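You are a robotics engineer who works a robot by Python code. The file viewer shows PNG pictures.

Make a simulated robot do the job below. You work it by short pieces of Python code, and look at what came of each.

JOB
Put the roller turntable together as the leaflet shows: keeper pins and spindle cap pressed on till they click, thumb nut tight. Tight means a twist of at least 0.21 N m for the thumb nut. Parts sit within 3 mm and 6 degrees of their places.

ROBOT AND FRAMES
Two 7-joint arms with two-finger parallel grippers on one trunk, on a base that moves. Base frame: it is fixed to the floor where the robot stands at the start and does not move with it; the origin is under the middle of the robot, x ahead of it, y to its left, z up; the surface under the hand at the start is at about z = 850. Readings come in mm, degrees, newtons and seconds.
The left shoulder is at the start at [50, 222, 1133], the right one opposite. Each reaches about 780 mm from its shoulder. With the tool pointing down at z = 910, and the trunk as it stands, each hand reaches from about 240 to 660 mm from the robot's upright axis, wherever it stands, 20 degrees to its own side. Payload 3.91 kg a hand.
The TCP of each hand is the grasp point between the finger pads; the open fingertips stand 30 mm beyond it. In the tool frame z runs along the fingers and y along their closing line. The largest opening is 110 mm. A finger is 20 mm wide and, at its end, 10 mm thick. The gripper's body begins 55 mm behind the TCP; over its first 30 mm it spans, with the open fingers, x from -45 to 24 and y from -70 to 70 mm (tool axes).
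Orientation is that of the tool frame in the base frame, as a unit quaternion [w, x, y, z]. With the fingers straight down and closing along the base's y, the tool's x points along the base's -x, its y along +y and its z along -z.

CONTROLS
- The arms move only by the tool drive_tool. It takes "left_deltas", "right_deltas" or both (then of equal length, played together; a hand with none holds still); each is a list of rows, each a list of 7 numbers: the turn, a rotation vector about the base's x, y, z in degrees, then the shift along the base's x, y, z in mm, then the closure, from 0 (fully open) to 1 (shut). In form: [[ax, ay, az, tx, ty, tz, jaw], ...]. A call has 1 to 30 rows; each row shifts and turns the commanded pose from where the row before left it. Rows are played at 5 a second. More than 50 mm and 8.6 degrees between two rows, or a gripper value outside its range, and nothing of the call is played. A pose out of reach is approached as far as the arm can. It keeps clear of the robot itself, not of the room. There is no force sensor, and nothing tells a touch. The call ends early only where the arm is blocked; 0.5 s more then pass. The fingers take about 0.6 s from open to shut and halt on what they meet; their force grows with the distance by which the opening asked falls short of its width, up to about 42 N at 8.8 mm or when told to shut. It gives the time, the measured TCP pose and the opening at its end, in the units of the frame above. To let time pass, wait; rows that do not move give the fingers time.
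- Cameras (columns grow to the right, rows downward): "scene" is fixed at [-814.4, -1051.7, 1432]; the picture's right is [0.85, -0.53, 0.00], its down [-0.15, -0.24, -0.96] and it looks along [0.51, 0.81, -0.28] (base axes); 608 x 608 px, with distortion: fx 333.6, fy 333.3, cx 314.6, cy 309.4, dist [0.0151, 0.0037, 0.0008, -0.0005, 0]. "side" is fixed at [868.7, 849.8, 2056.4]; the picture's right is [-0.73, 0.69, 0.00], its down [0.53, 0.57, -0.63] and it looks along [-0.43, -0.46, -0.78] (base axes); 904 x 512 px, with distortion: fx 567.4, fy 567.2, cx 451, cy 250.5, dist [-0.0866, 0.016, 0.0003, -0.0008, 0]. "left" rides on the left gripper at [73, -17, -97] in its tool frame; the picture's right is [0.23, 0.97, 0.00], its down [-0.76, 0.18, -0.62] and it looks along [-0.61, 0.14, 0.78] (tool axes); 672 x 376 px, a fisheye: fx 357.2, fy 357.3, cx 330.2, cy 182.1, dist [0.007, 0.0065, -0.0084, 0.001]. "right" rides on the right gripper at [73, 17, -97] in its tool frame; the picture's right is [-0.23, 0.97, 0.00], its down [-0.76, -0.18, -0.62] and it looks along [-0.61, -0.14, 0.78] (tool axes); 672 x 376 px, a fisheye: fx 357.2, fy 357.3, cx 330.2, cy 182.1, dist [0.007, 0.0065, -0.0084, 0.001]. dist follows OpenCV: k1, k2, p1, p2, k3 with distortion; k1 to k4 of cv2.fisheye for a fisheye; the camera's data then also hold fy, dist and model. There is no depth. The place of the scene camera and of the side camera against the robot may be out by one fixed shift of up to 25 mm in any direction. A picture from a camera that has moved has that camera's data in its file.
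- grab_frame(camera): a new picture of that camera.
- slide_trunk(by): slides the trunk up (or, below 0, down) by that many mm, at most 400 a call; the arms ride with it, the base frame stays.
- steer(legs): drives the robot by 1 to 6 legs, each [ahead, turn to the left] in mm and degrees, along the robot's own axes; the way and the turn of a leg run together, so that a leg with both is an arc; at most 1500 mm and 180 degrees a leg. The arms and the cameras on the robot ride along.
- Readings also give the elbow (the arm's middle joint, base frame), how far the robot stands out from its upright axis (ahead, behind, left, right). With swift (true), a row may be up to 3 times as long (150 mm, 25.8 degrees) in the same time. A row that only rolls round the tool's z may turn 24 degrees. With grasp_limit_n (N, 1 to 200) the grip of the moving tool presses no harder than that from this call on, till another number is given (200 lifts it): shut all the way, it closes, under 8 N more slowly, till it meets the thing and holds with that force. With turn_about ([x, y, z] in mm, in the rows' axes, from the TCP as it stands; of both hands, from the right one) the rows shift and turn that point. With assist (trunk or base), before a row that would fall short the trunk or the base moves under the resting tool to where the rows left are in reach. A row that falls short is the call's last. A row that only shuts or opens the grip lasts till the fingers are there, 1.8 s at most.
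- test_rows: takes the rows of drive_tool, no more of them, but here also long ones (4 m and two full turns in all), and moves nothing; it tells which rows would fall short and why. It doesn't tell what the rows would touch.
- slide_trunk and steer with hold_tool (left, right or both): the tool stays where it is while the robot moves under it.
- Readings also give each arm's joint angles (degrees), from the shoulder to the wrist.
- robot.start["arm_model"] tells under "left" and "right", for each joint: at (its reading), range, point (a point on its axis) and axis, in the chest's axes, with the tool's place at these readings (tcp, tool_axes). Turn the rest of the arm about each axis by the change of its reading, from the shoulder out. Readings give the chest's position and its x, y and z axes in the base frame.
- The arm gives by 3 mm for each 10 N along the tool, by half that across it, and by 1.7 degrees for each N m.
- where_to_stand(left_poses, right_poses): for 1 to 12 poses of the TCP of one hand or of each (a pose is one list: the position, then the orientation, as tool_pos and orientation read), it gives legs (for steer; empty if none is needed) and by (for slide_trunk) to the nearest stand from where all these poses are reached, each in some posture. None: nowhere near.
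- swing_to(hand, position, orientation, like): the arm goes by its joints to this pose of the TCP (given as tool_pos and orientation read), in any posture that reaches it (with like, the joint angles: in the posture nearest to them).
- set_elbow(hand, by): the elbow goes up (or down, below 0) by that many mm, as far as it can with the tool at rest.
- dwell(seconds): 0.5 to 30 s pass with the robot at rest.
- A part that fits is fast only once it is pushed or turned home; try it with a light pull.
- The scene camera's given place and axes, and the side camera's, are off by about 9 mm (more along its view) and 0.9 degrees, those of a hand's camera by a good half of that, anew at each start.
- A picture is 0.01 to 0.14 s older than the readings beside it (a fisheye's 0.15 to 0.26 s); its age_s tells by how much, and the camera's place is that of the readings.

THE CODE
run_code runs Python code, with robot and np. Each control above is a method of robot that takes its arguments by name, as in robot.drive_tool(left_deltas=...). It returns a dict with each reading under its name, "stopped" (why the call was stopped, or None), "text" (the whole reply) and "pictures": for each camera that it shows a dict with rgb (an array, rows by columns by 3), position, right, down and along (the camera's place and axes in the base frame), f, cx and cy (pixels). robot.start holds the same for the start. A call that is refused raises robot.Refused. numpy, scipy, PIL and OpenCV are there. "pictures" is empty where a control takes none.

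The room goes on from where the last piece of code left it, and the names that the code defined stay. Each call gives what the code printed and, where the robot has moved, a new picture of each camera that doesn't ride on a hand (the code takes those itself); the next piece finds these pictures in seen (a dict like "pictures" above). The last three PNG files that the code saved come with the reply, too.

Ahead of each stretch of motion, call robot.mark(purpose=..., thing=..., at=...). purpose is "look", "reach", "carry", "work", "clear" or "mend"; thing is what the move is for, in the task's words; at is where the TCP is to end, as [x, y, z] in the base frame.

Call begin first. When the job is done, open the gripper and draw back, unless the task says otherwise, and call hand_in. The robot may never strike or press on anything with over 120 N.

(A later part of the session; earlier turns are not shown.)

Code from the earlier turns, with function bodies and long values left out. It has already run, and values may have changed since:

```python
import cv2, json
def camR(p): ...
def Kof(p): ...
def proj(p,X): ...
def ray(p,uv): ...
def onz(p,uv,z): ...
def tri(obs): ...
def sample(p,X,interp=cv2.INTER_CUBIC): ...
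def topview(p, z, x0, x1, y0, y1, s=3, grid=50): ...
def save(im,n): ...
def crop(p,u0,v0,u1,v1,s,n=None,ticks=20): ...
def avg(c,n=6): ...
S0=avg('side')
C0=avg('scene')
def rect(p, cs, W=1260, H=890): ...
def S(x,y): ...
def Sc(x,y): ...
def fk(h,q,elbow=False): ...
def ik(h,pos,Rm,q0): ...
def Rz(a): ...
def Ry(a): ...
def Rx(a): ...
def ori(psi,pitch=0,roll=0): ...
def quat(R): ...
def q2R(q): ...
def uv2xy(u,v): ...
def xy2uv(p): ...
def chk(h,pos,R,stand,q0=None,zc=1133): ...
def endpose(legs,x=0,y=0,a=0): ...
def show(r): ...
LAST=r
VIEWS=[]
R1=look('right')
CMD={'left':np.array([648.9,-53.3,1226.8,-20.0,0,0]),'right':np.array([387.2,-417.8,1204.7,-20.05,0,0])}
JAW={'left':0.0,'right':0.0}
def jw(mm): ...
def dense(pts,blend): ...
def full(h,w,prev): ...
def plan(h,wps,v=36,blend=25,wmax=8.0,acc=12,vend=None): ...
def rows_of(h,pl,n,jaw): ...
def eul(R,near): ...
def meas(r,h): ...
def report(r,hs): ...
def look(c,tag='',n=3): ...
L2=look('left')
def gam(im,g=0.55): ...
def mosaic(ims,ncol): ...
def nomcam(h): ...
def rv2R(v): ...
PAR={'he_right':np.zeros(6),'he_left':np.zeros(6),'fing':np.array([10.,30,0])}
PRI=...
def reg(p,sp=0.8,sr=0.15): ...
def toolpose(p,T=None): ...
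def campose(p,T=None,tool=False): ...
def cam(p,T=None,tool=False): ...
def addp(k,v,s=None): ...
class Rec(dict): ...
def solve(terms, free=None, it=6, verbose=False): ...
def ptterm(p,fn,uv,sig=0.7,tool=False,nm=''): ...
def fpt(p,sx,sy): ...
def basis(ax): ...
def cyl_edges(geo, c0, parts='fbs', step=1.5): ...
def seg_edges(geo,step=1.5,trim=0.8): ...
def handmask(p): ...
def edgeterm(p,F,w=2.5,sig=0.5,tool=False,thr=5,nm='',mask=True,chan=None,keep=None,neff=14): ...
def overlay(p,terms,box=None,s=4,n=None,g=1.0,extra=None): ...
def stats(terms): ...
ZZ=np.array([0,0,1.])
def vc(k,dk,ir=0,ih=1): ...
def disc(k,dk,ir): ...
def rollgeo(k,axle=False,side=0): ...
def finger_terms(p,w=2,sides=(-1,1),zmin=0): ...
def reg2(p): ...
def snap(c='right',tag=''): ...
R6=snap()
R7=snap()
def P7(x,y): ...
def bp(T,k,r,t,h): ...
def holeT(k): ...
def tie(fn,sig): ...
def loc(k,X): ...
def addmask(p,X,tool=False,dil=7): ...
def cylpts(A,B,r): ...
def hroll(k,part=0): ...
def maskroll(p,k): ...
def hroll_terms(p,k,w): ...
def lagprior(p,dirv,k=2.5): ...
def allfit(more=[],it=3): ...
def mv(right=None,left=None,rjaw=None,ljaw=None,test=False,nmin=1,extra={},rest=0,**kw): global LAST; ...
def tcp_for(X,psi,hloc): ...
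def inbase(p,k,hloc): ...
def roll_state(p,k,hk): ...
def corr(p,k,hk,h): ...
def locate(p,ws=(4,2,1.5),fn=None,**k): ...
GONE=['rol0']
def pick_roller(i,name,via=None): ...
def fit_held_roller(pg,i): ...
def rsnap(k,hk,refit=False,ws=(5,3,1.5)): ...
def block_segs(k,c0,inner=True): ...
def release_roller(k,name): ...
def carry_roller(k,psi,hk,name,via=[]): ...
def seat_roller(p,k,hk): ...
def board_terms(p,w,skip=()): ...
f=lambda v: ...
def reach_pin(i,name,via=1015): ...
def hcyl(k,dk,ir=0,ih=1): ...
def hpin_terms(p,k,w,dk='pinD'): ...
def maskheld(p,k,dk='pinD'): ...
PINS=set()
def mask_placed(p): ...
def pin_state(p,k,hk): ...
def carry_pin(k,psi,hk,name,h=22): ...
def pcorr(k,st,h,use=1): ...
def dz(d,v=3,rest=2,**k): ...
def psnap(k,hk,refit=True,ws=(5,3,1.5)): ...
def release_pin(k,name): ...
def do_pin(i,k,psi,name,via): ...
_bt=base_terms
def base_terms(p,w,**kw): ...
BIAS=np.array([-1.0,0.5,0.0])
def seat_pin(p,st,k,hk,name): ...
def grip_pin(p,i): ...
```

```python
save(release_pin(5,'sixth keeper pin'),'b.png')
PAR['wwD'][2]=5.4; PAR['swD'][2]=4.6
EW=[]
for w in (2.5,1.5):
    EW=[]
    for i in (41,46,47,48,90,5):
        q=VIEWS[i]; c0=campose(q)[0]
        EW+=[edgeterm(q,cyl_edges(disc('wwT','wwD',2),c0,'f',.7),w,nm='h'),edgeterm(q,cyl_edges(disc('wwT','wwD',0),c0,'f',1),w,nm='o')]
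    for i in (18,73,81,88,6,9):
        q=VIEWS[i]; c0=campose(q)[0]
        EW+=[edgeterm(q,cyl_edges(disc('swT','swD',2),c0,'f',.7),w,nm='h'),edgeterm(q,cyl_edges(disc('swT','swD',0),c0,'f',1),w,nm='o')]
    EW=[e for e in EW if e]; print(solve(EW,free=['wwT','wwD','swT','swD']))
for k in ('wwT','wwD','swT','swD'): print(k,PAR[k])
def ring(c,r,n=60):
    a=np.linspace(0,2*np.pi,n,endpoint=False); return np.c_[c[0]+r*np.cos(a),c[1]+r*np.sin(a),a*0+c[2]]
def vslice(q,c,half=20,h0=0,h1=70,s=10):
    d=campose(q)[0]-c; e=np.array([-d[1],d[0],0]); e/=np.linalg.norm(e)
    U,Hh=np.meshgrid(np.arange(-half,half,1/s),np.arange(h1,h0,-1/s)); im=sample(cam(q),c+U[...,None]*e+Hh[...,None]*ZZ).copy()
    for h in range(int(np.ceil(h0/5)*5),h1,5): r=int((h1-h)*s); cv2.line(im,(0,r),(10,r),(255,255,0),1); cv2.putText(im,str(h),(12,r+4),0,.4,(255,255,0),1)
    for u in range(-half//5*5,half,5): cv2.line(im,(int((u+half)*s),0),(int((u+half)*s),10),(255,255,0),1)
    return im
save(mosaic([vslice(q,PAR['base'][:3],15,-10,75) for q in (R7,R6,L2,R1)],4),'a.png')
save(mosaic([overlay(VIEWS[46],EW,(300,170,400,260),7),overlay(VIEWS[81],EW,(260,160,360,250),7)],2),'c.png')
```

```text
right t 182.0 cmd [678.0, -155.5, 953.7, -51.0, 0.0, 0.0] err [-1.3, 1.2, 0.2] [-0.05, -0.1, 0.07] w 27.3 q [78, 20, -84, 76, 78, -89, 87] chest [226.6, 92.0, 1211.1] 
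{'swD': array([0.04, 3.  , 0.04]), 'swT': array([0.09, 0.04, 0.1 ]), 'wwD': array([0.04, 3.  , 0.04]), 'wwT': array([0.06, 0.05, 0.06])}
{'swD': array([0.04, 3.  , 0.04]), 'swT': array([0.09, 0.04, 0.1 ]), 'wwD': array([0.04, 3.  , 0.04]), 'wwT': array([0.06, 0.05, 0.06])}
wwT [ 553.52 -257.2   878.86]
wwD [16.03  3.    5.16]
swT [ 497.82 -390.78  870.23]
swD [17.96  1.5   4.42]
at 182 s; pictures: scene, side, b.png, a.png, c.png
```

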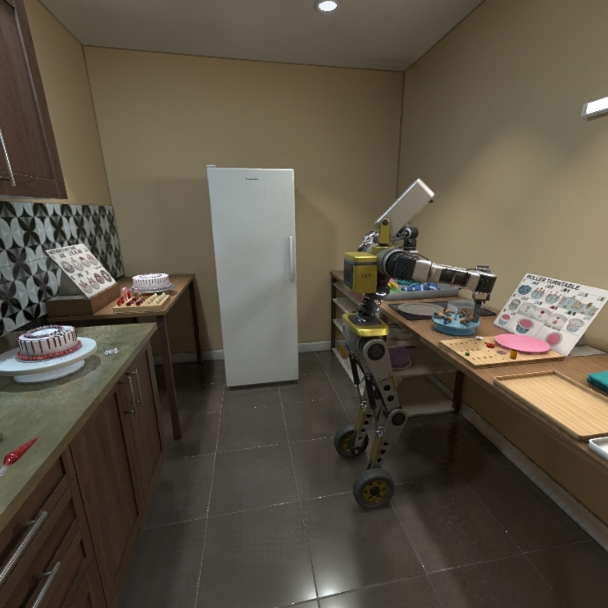

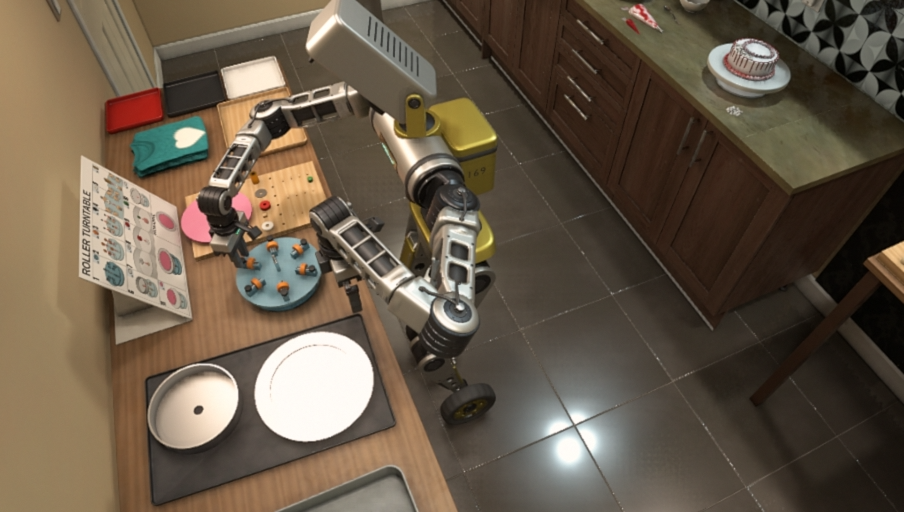

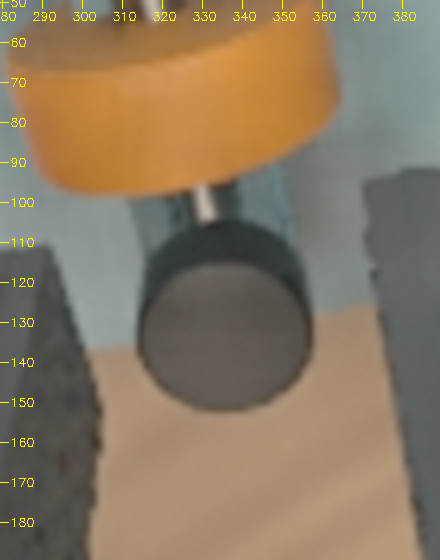

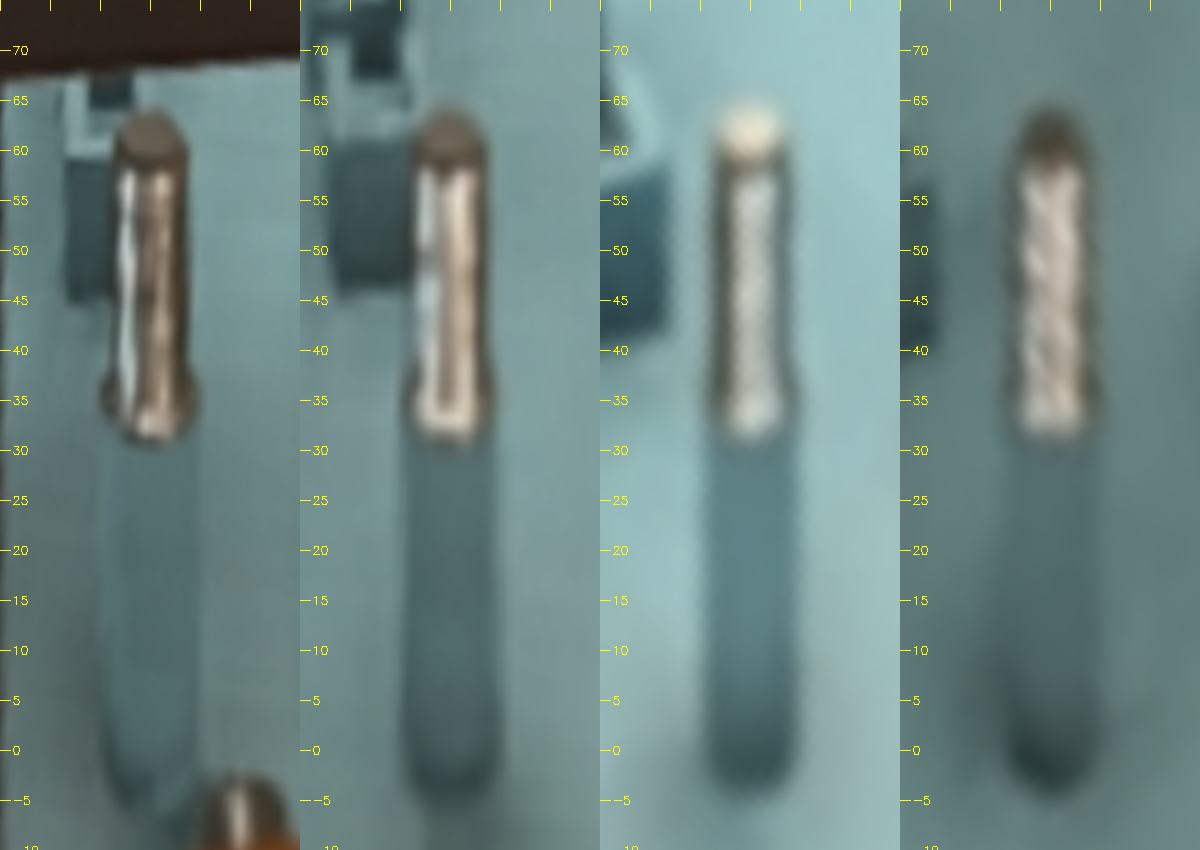

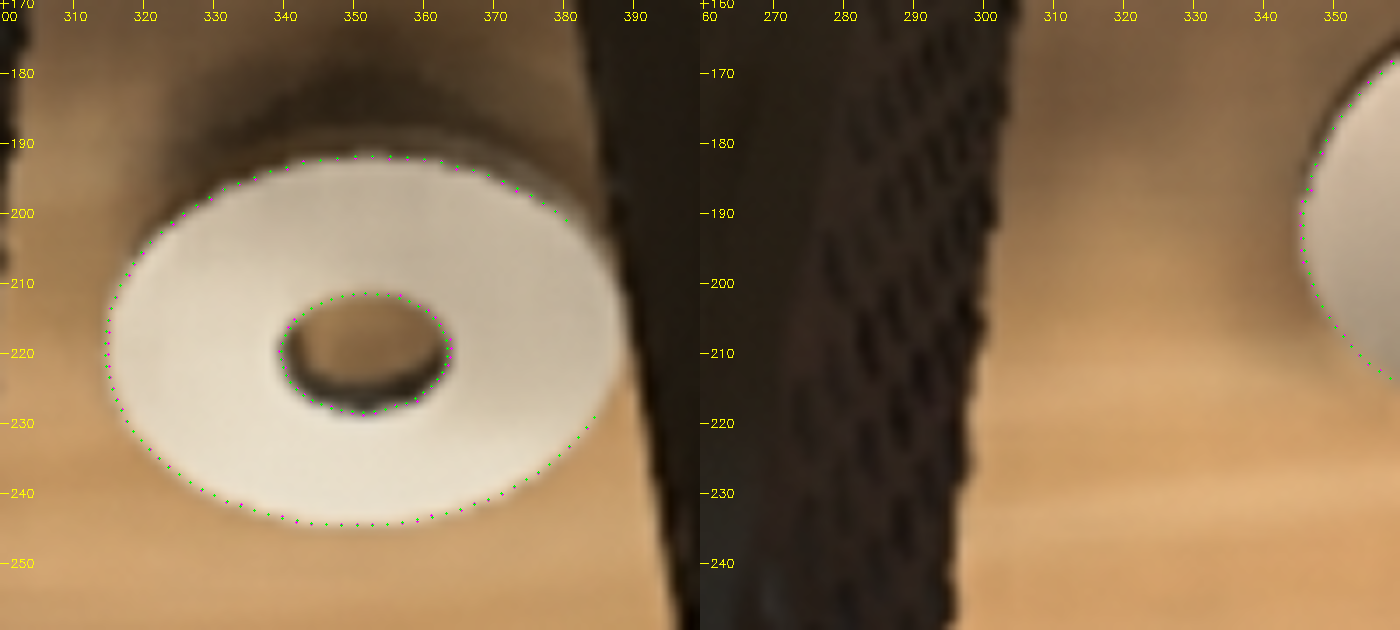

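```python
def reach_part(key,name,ztcp,opening,psi=-20.5,via=1010,zv=975):
    c=PAR[key]; cur=CMD['right']
    robot.mark(purpose='reach',thing=name,at=[c[0],c[1],ztcp])
    w=[[cur[0],cur[1],via],[c[0]-BIAS[0],c[1]-BIAS[1],zv,psi],[c[0]-BIAS[0],c[1]-BIAS[1],ztcp+1.2]]
    assert 'every row' in mv(right=w,test=True)
    mv(right=w,rjaw=[(0,JAW['right']),(0.3,jw(opening))],blend=35,vend=5,rest=3)
    p=snap(); PRI['v%d'%p['id']][1][:3]=1.5; p['E']=locate(p,(5,3,1.5),board_terms); t,R=toolpose(p); print(key,'in tool',R.T@(c[:3]-t),PAR['v%d'%p['id']])
    return p
def hdisc(k,dk,ir):
    def g(T):
        h=T[k]; ax=rv2R([h[3],h[4],0])@ZZ; return h[:3]+ax*.01,h[:3],T[dk][ir]
    return g
def hring_terms(p,k,w,dk,thin=False,hole=True):
    c0=campose(p,tool=True)[0]; r=PAR[dk][0]
    out=[edgeterm(p,cyl_edges(hcyl(k,dk),c0,'f' if thin else 'fb',.8),w,tool=True,mask=False,nm='ho',neff=25,thr=2,keep=lambda X,uv:np.abs(X[:,1])<r*.85)]
    if hole: out.append(edgeterm(p,cyl_edges(hdisc(k,dk,2),c0,'f',.6),w,tool=True,mask=False,nm='hi',thr=2))
    return [f for f in out if f]
def grip_part(p,key,dk,ztool,hk,force=200,thin=False,hole=True,wr=None):
    c=PAR[key][:3]; t,R=toolpose(p); h=R.T@(c-t); d=R@(h-[0,0,ztool])
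    mv(right=[list(CMD['right'][:3]+d)],rest=1)
    mv(rjaw=1.0,extra=dict(grasp_limit_n=force))
    GONE.append(key); p=snap(); PRI['v%d'%p['id']][1][:3]=1.5
    p['E']=locate(p,(4,2,1.5),board_terms); t,R=toolpose(p); h=R.T@(c-t); print('from board',h)
    addp(hk,[h[0],0,h[2],0,0],[.7,.3,.4,1,1])
    for w in (3,1.5): p['H']=hring_terms(p,hk,w,dk,thin,hole); solve(p['H'],free=[hk],it=3)
    print(hk,PAR[hk]); return p
def ring_state(p,hk,dk):
    A,B,r=hcyl(hk,dk)(PAR); t,R=toolpose(p); u=t+R@A-PAR['base'][:3]; ax=R@(B-A); ax/=np.linalg.norm(ax); return u,np.degrees(ax[:2])
def csnap(hk,dk,refit=True,thin=False,hole=True,fn=None,ws=(5,3,1.5),**kw):
    p=snap(); v='v%d'%p['id']; PRI[v][1][:3]=2.5; PRI[v][0][:3]=(p['e'][0]+p['e'][1])/2; PAR[v][:3]=PRI[v][0][:3]; PRI[v][1][3:]=.2; p['H']=[]
    if refit:
        for w in (3,1.5): p['H']=hring_terms(p,hk,w,dk,thin,hole); solve(p['H'],free=[hk],it=3)
    maskheld(p,hk,dk)
    if fn is None: mask_placed(p); kw.update(holes=[],spindle=False)
    p['E']=locate(p,ws,fn,**kw); st=ring_state(p,hk,dk)
    print('  held',PAR[hk],'underside vs base',st[0],'tilt',st[1],'pose err',PAR[v]); return p,st
def carry_ring(hk,dk,name,h,hend,psi=-20.5,zc=1045,**kw):
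    t=tcp_for(PAR['base'][:3]+ZZ*h,psi,hcyl(hk,dk)(PAR)[0])-BIAS; cur=CMD['right']
    robot.mark(purpose='carry',thing=name,at=[t[0],t[1],t[2]-h+hend])
    w=[[cur[0],cur[1],zc-25],[t[0],t[1],max(zc,t[2]+32),psi],list(t)]
    assert 'every row' in mv(right=w,test=True,blend=35)
    mv(right=w,blend=35,acc=8,vend=6,rest=4)
    return csnap(hk,dk,**kw)
p=reach_part('wwT','white washer',904.9,42,via=1000)
pg=grip_part(p,'wwT','wwD',26.0,'hww',force=25,thin=True)
overlay(pg,pg['E']+pg['H'],None,2,'b.png')
assert LAST['right_grip_width']>27
p,st=carry_ring('hww','wwD','white washer',65,0,thin=True)
overlay(p,p['E']+p['H'],(130,0,560,280),3.4,'a.png');
```

```text
11 rows: every row is in reach
right t 185.0 cmd [554.5, -257.7, 906.1, -20.5, 0.0, 0.0] err [-2.3, 0.8, 0.0] [-0.11, 0.02, 0.11] w 42.4 q [70, 49, -86, 103, 74, -82, 54] chest [227.5, 92.1, 1210.5] 
{96: (350, 0.22)}
wwT in tool [ 0.06  0.43 26.75] [-1.1   0.17 -0.48 -0.21 -0.    0.13]
right t 185.5 cmd [554.6, -257.3, 905.3, -20.5, 0.0, 0.0] err [-0.2, 1.7, 0.4] [-0.11, 0.02, 0.11] w 42.4 q [70, 49, -86, 103, 74, -82, 54] chest [227.6, 92.1, 1210.5] 
right t 186.7 cmd [554.6, -257.3, 905.3, -20.5, 0.0, 0.0] err [-0.2, 1.7, 0.3] [-0.11, 0.02, 0.11] w 31.0 q [70, 49, -86, 103, 74, -82, 54] chest [227.5, 92.1, 1210.5] 
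{97: (280, 0.26)}
from board [ 1.6  -0.27 25.78]
hww [ 1.34  0.08 25.73 -0.73  0.45]
12 rows: every row is in reach
right t 190.6 cmd [621.6, -83.9, 993.7, -20.5, 0.0, 0.0] err [-1.1, 1.3, -0.9] [0.09, -0.13, 0.11] w 31.0 q [81, 19, -84, 94, 82, -93, 75] chest [227.5, 92.1, 1210.8] 
{98: (268, 0.16)}
  held [ 1.23  0.05 25.86  0.02  0.46] underside vs base [ 0.51 -0.3  64.08] tilt [ 0.39 -0.21] pose err [-0.59  0.26 -0.79  0.07 -0.04  0.02]
at 191 s; pictures: scene, side, b.png, a.png
```

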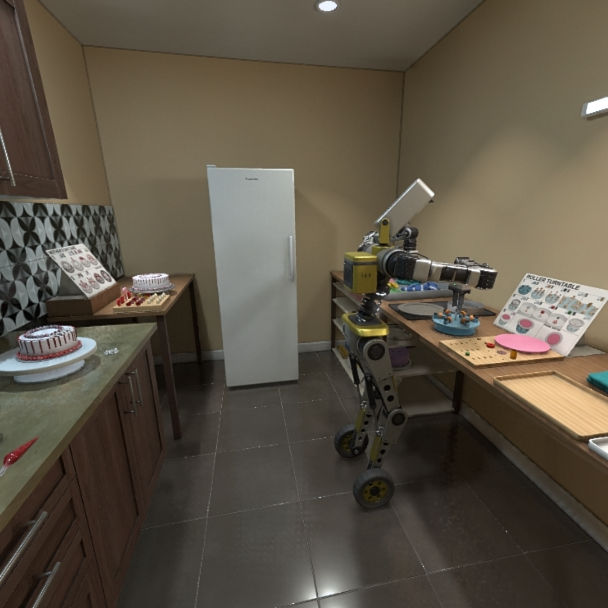

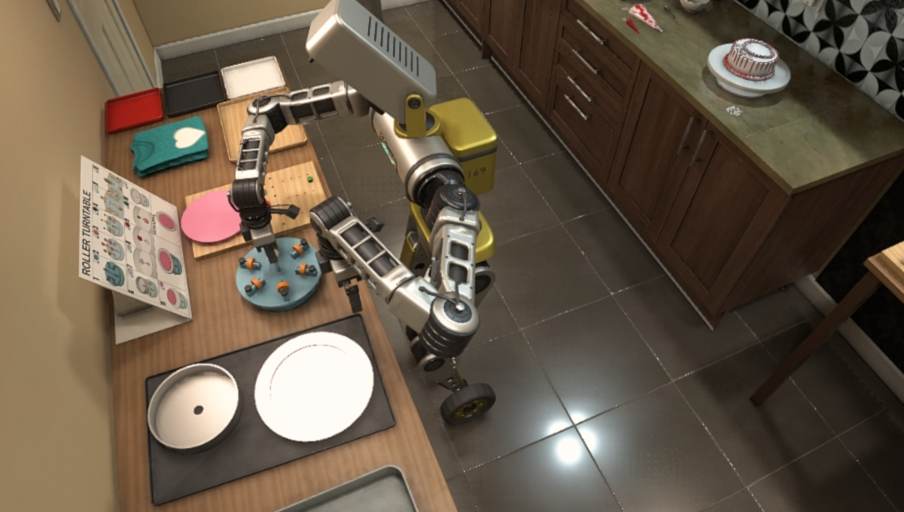

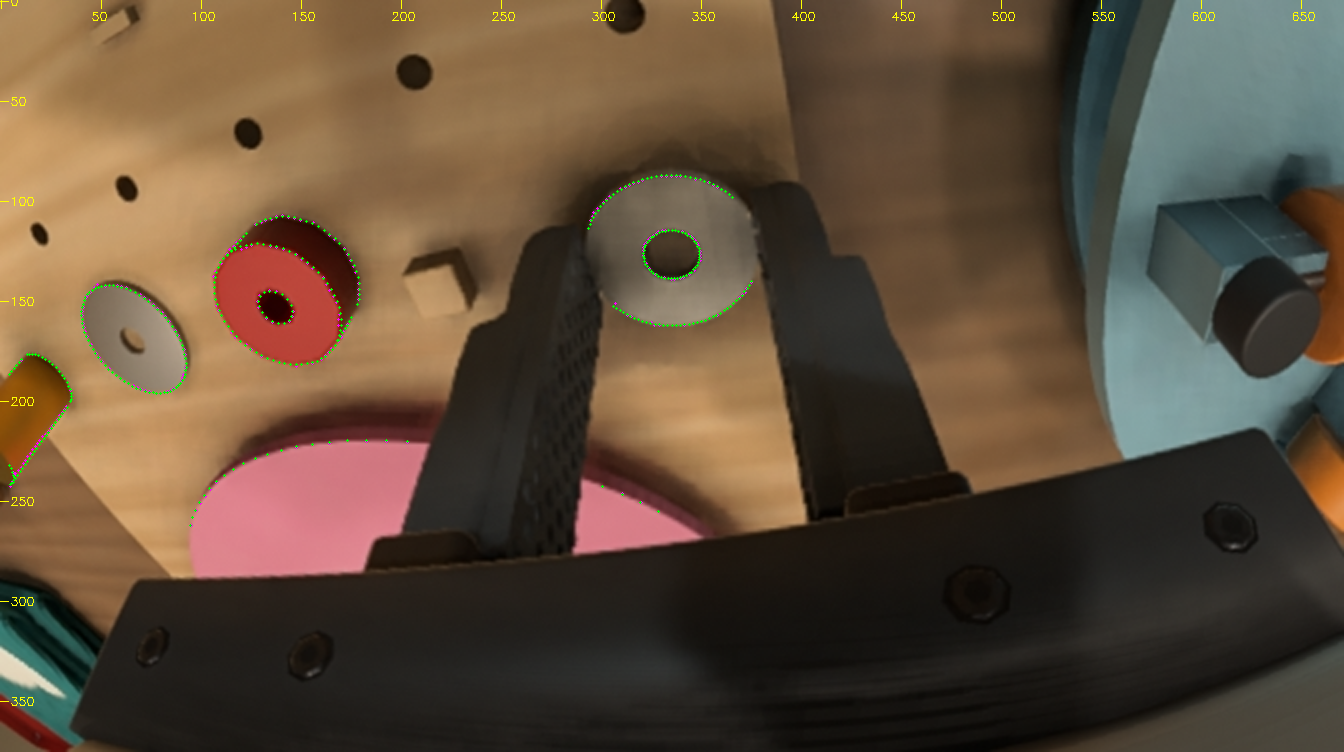

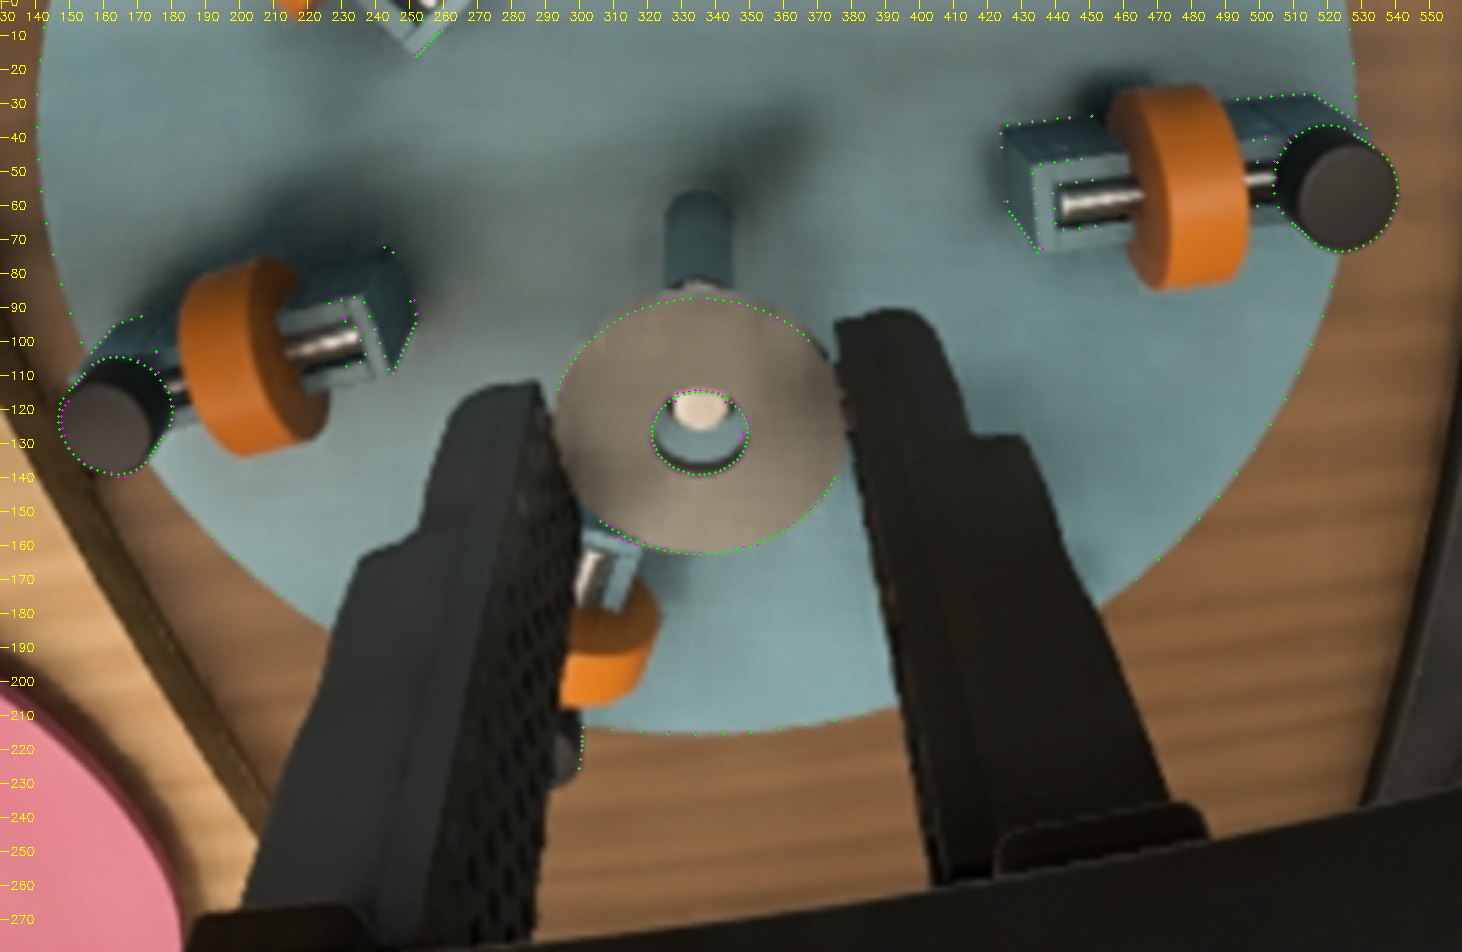

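```python
def ccorr(st,h,gain=1.): 
    d=np.array([0,0,h])-st[0]; d[:2]*=gain; return CMD['right'][:3]+d
def slide(st,h,v=7,first=1.0,rest=2):
    g=ccorr(st,h); c=CMD['right']; mv(right=[[g[0],g[1],c[2]-first],list(g)],v=v,acc=3,blend=.5,rest=rest)
slide(st,39)
p,st=csnap('hww','wwD',thin=True,hole=False); ims=[overlay(p,p['H'],(270,50,410,200),4,g=.7)]
assert abs(st[0][2]-39)<2.5 and np.abs(st[1]).max()<4
slide(st,27,v=3.5)
p,st=csnap('hww','wwD',thin=True,hole=False); ims+=[overlay(p,p['H'],(270,50,410,200),4,g=.7)]
save(mosaic(ims,3),'a.png')
```

```text
right t 192.3 cmd [621.1, -83.6, 968.6, -20.5, 0.0, 0.0] err [-2.0, -0.1, -0.1] [0.09, -0.13, 0.11] w 31.0 q [79, 19, -86, 94, 79, -90, 74] chest [227.5, 92.1, 1210.8] 
{99: (294, 0.17)}
  held [ 1.27 -0.01 25.83 -0.57  0.66] underside vs base [-0.61 -0.24 39.79] tilt [ 0.39 -0.81] pose err [-1.14  0.04 -0.03  0.05 -0.03  0.07]
right t 193.8 cmd [621.7, -83.4, 955.9, -20.5, 0.0, 0.0] err [-1.4, 1.5, -0.4] [0.09, -0.13, 0.11] w 31.0 q [77, 19, -86, 93, 78, -89, 74] chest [227.5, 92.1, 1210.8] 
{100: (277, 0.19)}
  held [ 1.15  0.03 25.95 -0.53  0.67] underside vs base [ 0.04  0.37 26.49] tilt [ 0.41 -0.8 ] pose err [-1.22  0.4  -0.43  0.07 -0.03  0.09]
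at 194 s; pictures: scene, side, a.png
```

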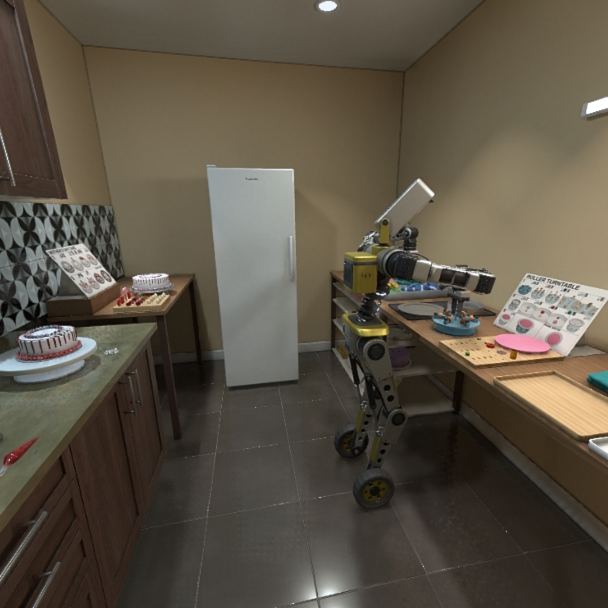

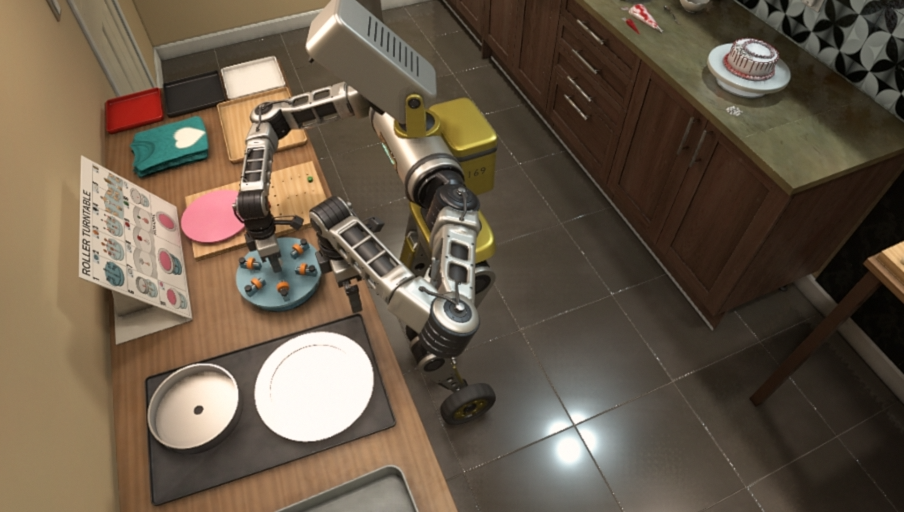

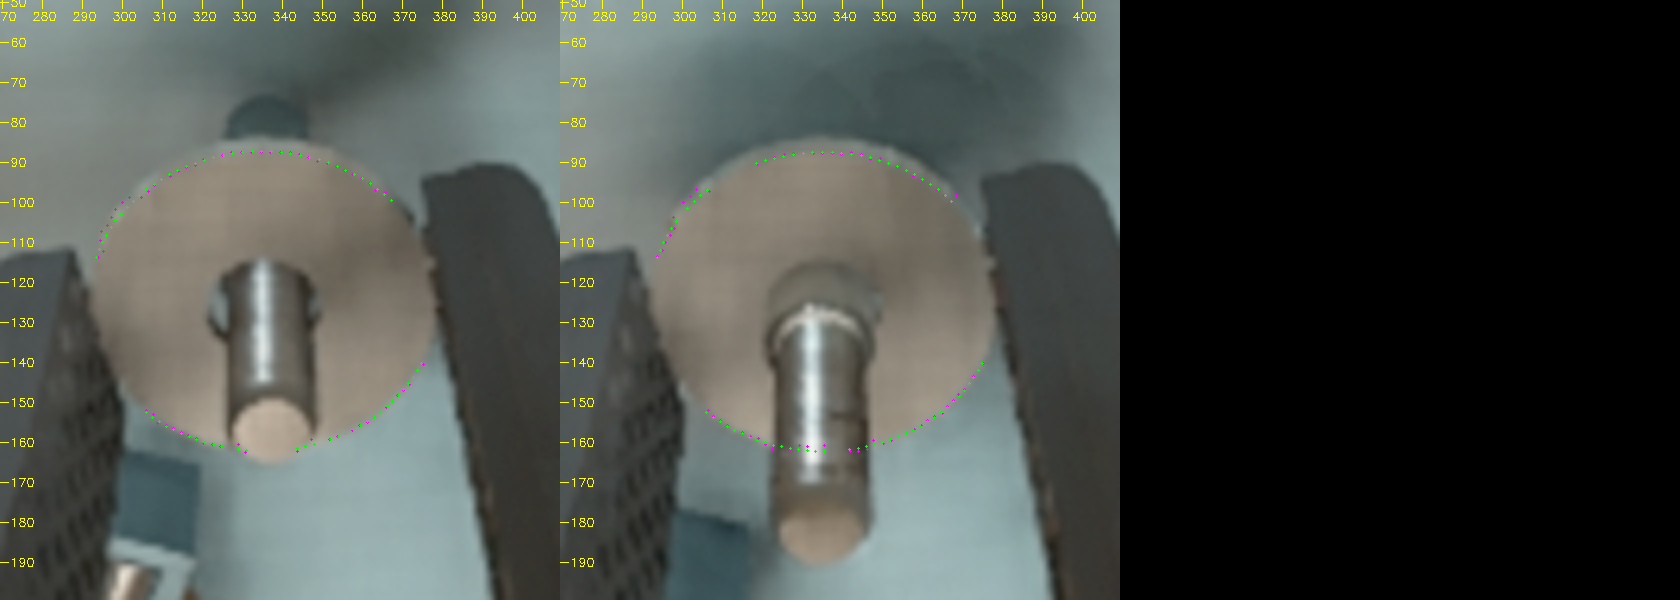

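```python
slide(st,1.6,v=6)
p,st=csnap('hww','wwD',thin=True,hole=False); ims=[overlay(p,p['H'],(270,50,410,260),4,g=.7)]
assert st[0][2]<4
c=CMD['right']; robot.mark(purpose='clear',thing='white washer',at=[c[0],c[1],1020]); mv(rjaw=jw(42))
ims+=[overlay(snap(),[],(270,50,410,260),4,g=.7)]; save(mosaic(ims,2),'a.png')
c=PAR['slvT']; robot.mark(purpose='reach',thing='sleeve',at=[c[0],c[1],912.3])
def reach_part(key,name,ztcp,opening,psi=-20.5,via=1010,zv=975,pre=[],blend=30):
    c=PAR[key]; cur=CMD['right']
    robot.mark(purpose='reach',thing=name,at=[c[0],c[1],ztcp])
    w=[[cur[0],cur[1],via]]+pre+[[c[0]-BIAS[0],c[1]-BIAS[1],zv,psi],[c[0]-BIAS[0],c[1]-BIAS[1],ztcp+1.2]]
    assert 'every row' in mv(right=w,test=True,blend=blend)
    mv(right=w,rjaw=[(0,JAW['right']),(0.5,jw(opening))],blend=blend,vend=5,rest=3)
    p=snap(); PRI['v%d'%p['id']][1][:3]=1.5; p['E']=locate(p,(5,3,1.5),board_terms); t,R=toolpose(p); print(key,'in tool',R.T@(c[:3]-t),PAR['v%d'%p['id']])
    return p
p=reach_part('slvT','sleeve',912.3,36,via=1035,zv=985)
overlay(p,p['E'],None,2,'b.png');
```

```text
right t 195.7 cmd [621.6, -83.8, 931.0, -20.5, 0.0, 0.0] err [-2.7, 1.0, -0.3] [0.11, -0.02, 0.11] w 31.0 q [75, 19, -88, 92, 76, -87, 73] chest [227.3, 92.1, 1210.8] 
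{101: (267, 0.21)}
  held [ 1.29 -0.02 25.74 -0.54  0.26] underside vs base [ 0.21 -0.11  3.53] tilt [ 0.14 -0.74] pose err [-0.82  0.26  1.29  0.15  0.08  0.1 ]
right t 196.3 cmd [621.6, -83.8, 931.0, -20.5, 0.0, 0.0] err [-2.5, 1.0, -0.3] [0.11, -0.02, 0.11] w 42.2 q [75, 19, -88, 92, 76, -87, 73] chest [227.5, 92.1, 1210.8] 
18 rows: every row is in reach
right t 201.0 cmd [484.1, -445.1, 913.5, -20.5, 0.0, 0.0] err [-2.5, 0.8, 0.1] [0.34, -0.06, -0.01] w 36.2 q [69, 71, -84, 92, 83, -76, 21] chest [226.5, 93.1, 1210.1] 
{103: (233, 0.17)}
slvT in tool [-0.38  0.   11.51] [-1.37  0.59  0.24  0.2  -0.04  0.06]
at 201 s; pictures: scene, side, a.png, b.png
```

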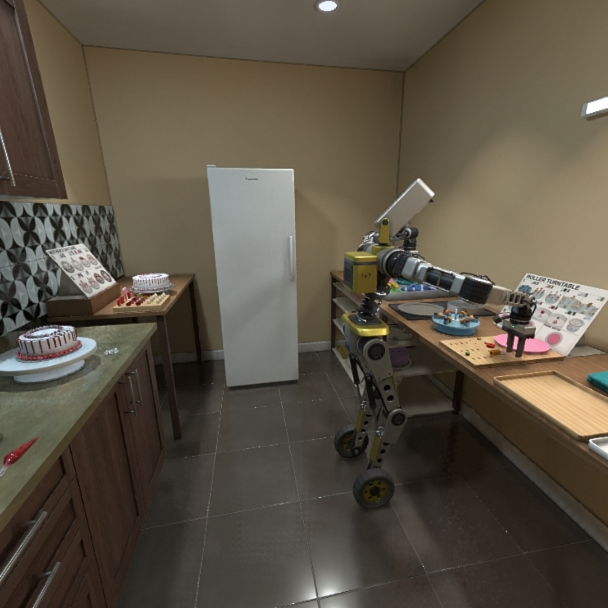

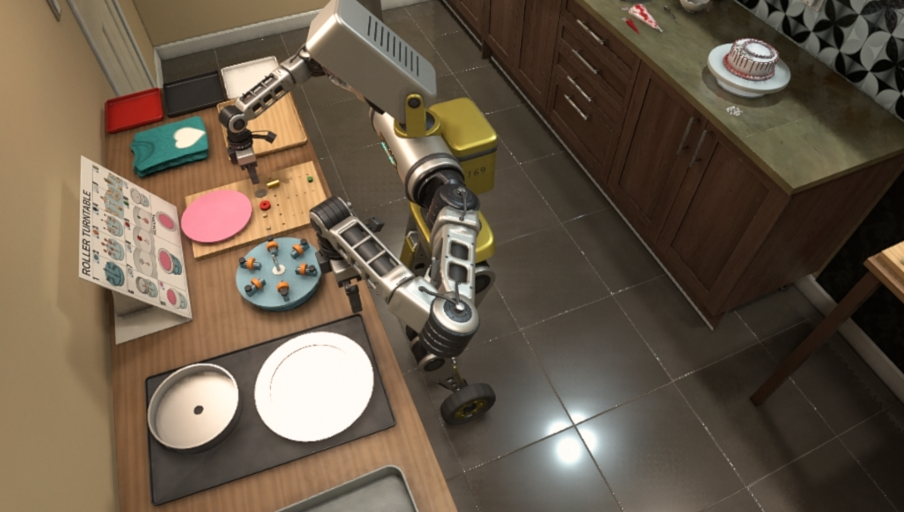

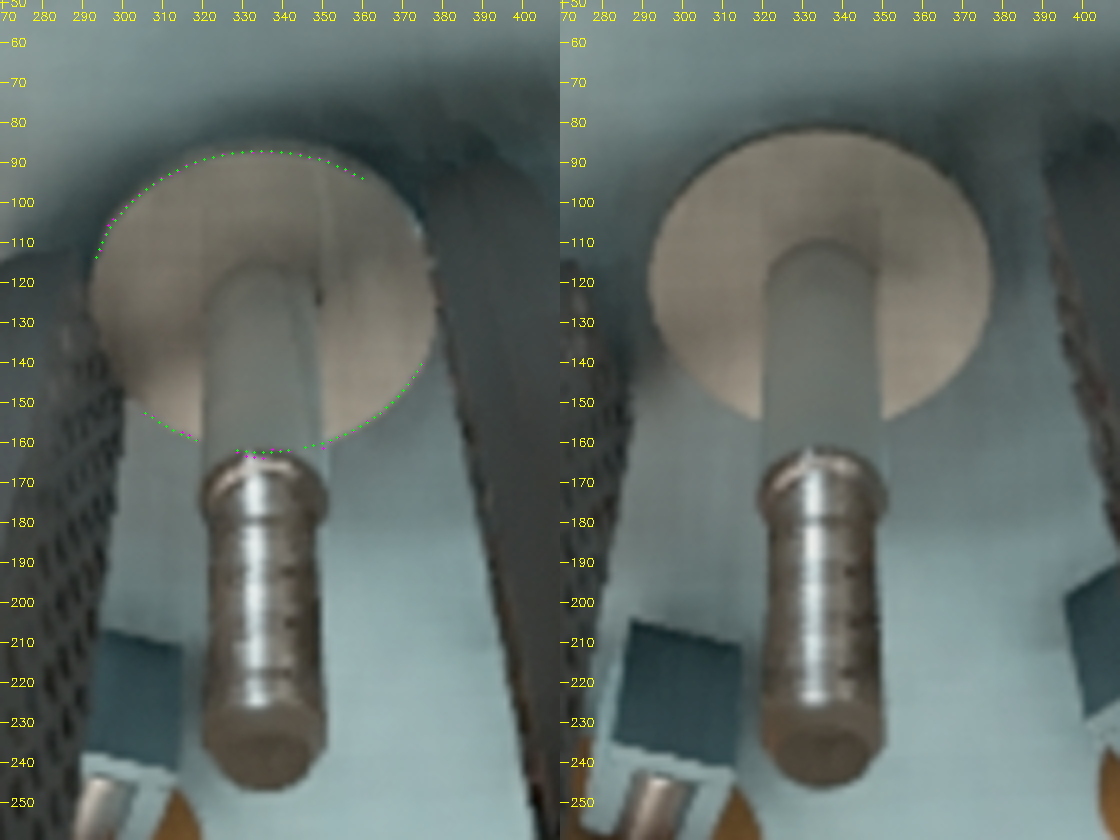

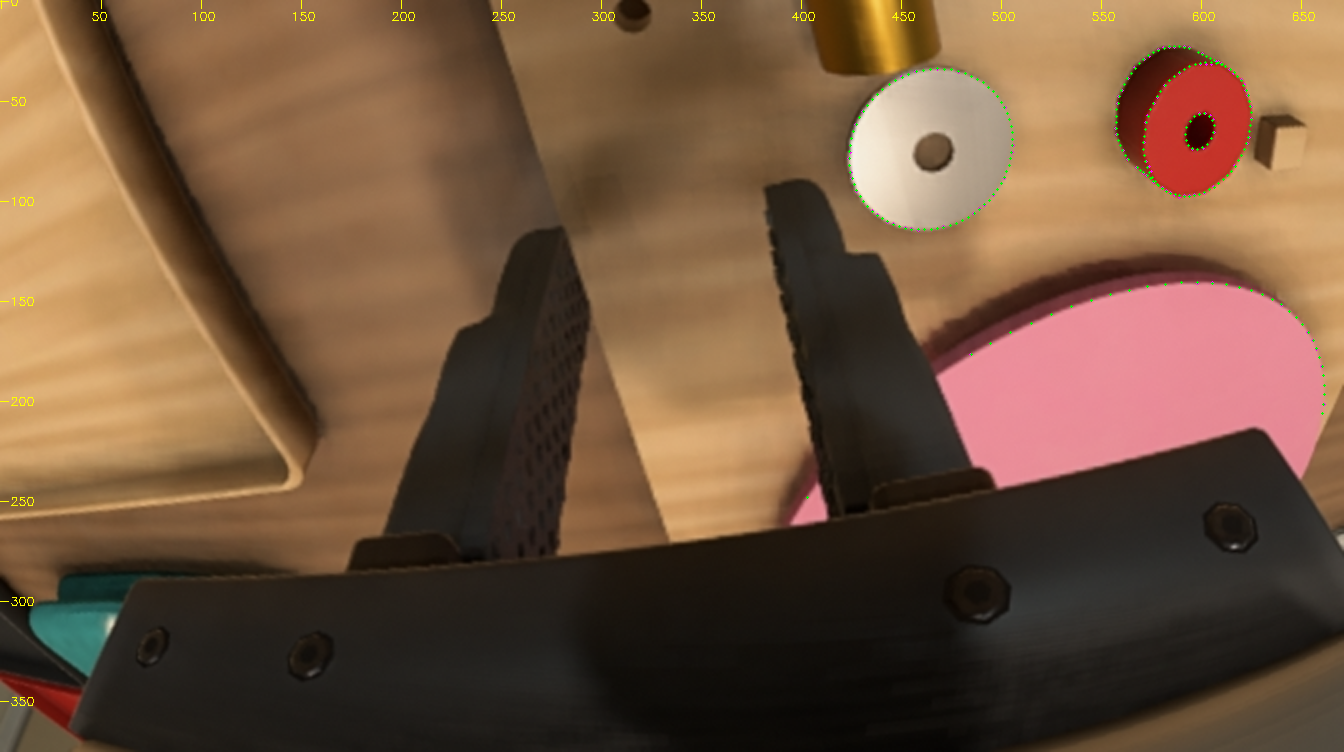

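```python
Pk=p; GONE.append('slvT')
def fixsnap(c):
    q=avg(c,3); q['cam']=c; reg(q); src=S0 if c=='side' else C0; PAR['v%d'%q['id']]=PAR['v%d'%src['id']].copy(); PRI['v%d'%q['id']]=(PAR['v%d'%src['id']].copy(),np.array([2,2,2,.1,.1,.1])); return q
S1=fixsnap('side'); C1=fixsnap('scene')
save(topview(cam(S1),879,400,540,-480,-300,6,20),'a.png')
save(topview(cam(Pk),879,400,540,-480,-300,6,20),'b.png')
crop(C1,470,290,550,370,10,'c.png',10);
```

```text
at 201 s; pictures: a.png, b.png, c.png
```

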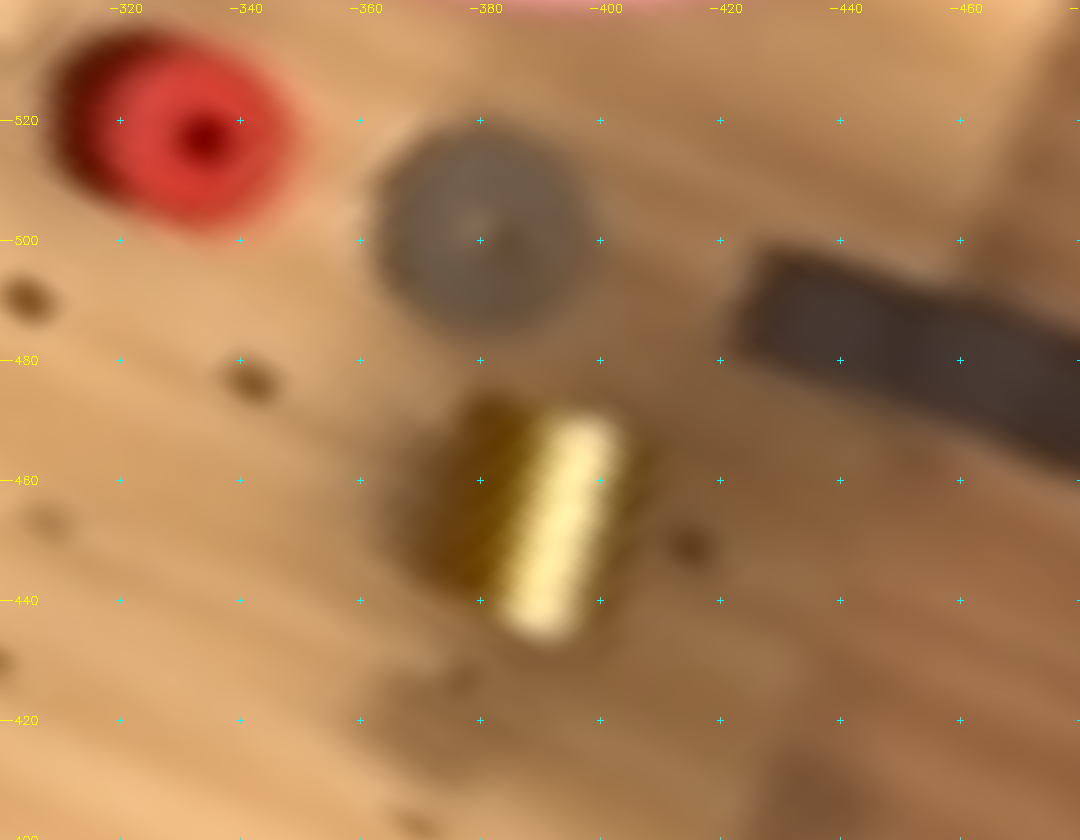

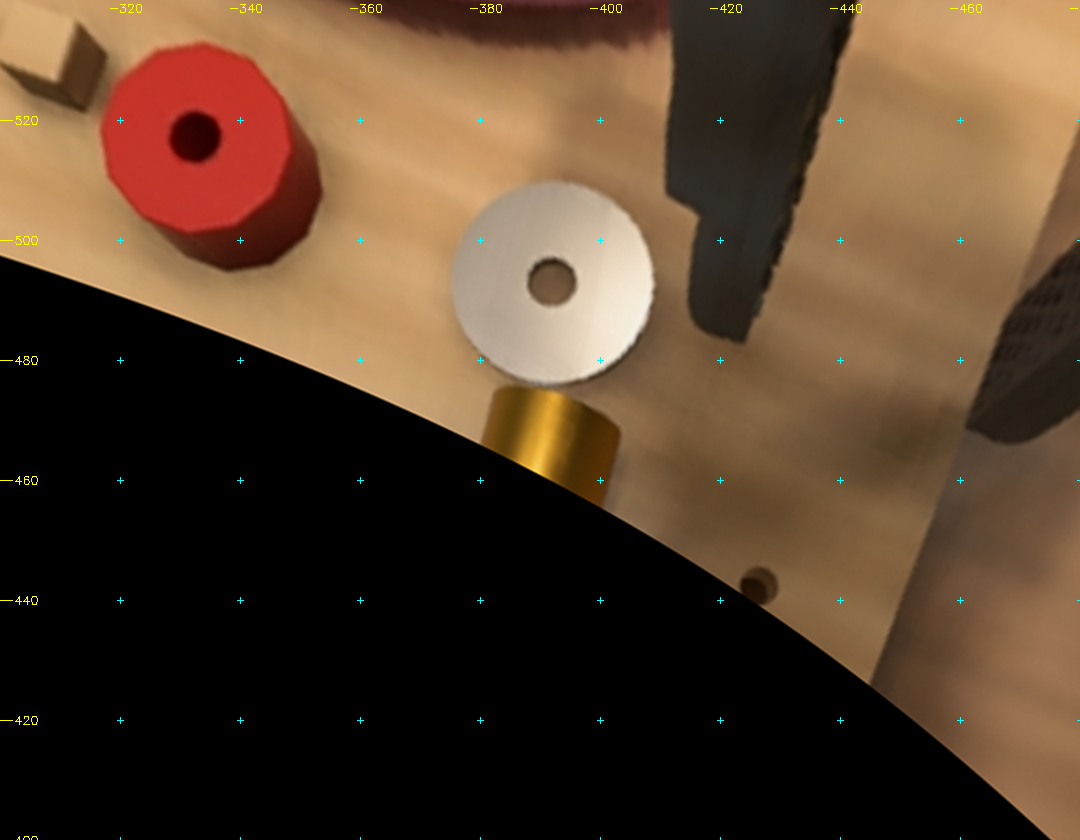

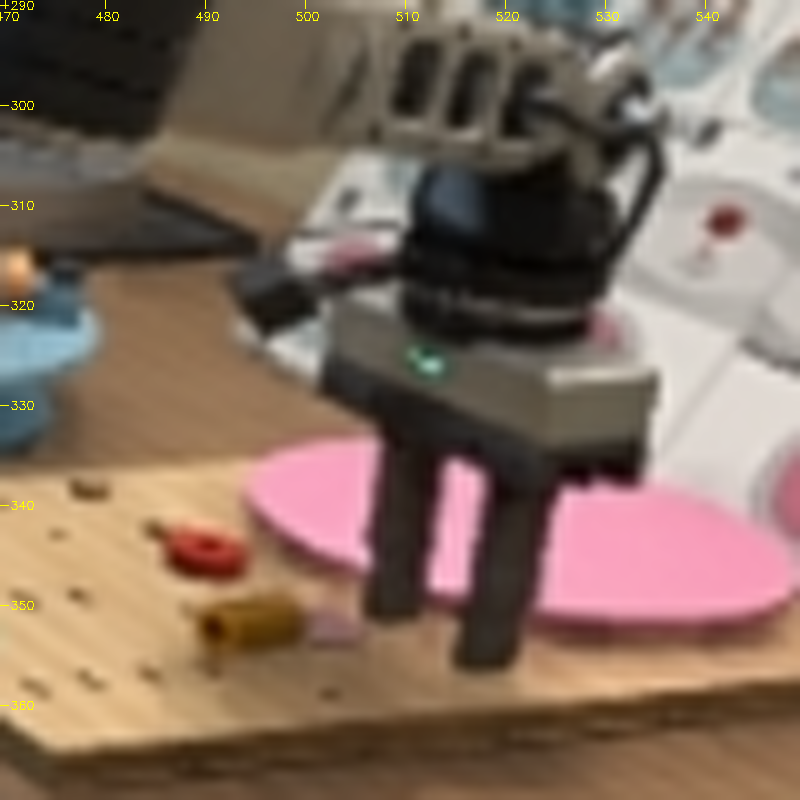

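```python
addp('slvL',[455,-388.5,878.9,-15],[10,10,.3,10])
def slvgeo(T):
    c=T['slvL']; a=np.radians(c[3]); ax=np.array([np.cos(a),np.sin(a),0]); return c[:3]-ax*T['slvD'][1]/2,c[:3]+ax*T['slvD'][1]/2,T['slvD'][0]
def slv_grasp(back=0):
    c=PAR['slvL']; ax=Rz(c[3])@[1,0,0]; R=ori(c[3],40); tip=np.r_[c[:2]+3*ax[:2],876.8]; return list(tip-R[:,2]*(30+back))+[c[3],40]
for w in (4,2): solve([edgeterm(Pk,cyl_edges(slvgeo,campose(Pk)[0],'bs',1),w)],free=['slvL'])
print(PAR['slvL'])
g=slv_grasp(); pre=slv_grasp(40); c=CMD['right']; print(g,pre)
hl=ori(*g[3:]).T@(slvgeo(PAR)[1]-g[:3]); print('underside in tool',hl)
stand=(227,92.7,-20.3); q=np.array(LAST['right_joint angles'])
q,e=chk('right',g[:3],ori(*g[3:]),stand,q,1210); print(q,e)
for psi in (-20,-50,-80,-110):
    R=ori(psi,-50); qq=q
    for f in np.linspace(0,1,8):
        t=(PAR['base'][:3]+ZZ*70-R@hl)*f+np.array(g[:3])*(1-f); qq,e=chk('right',t,ori(g[3]+(psi-g[3])*f,40-90*f),stand,qq,1210)
    print(psi,qq,e,chk('right',PAR['base'][:3]+ZZ*5-R@hl,R,stand,qq,1210))
for psi in (-80,-110):
    R=ori(psi,-50); t=PAR['base'][:3]+ZZ*70-R@hl
    mv(right=[[c[0],c[1],965],pre,g,[g[0],g[1],1000],list(t+ZZ*30)+[psi,-50],list(t-ZZ*65)],test=True)
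```

```text
[ 454.97 -387.39  878.93  -20.81]
[np.float64(439.7468829801945), np.float64(-381.60075559716034), np.float64(899.7813332935693), np.float64(-20.814827105368533), 40] [np.float64(415.71347206920495), np.float64(-372.4642016598171), np.float64(930.4231110183284), np.float64(-20.814827105368533), 40]
underside in tool [-12.31   0.    37.55]
[  60.   93. -101.  128.   16.  -37.   77.] 0.0
-20 [  92.  -12. -143.   27.  164. -115.   29.] 5.5 (array([  81.,  -15., -147.,   14.,  162., -115.,   25.]), np.float64(10.4))
-50 [  76.   14.  -78.   53.  122. -105.   74.] 0.0 (array([  71.,   11.,  -81.,   45.,  118., -102.,   66.]), np.float64(0.0))
-80 [ 69.  32. -74.  80. 121. -80. 101.] 0.0 (array([ 64.,  30., -76.,  75., 118., -77.,  94.]), np.float64(0.0))
-110 [ 64.  46. -72. 105. 105. -53. 135.] 0.0 (array([ 57.,  44., -75.,  99., 103., -49., 127.]), np.float64(0.0))
28 rows: every row is in reach
30 rows: every row is in reach
at 201 s; pictures: scene, side
```

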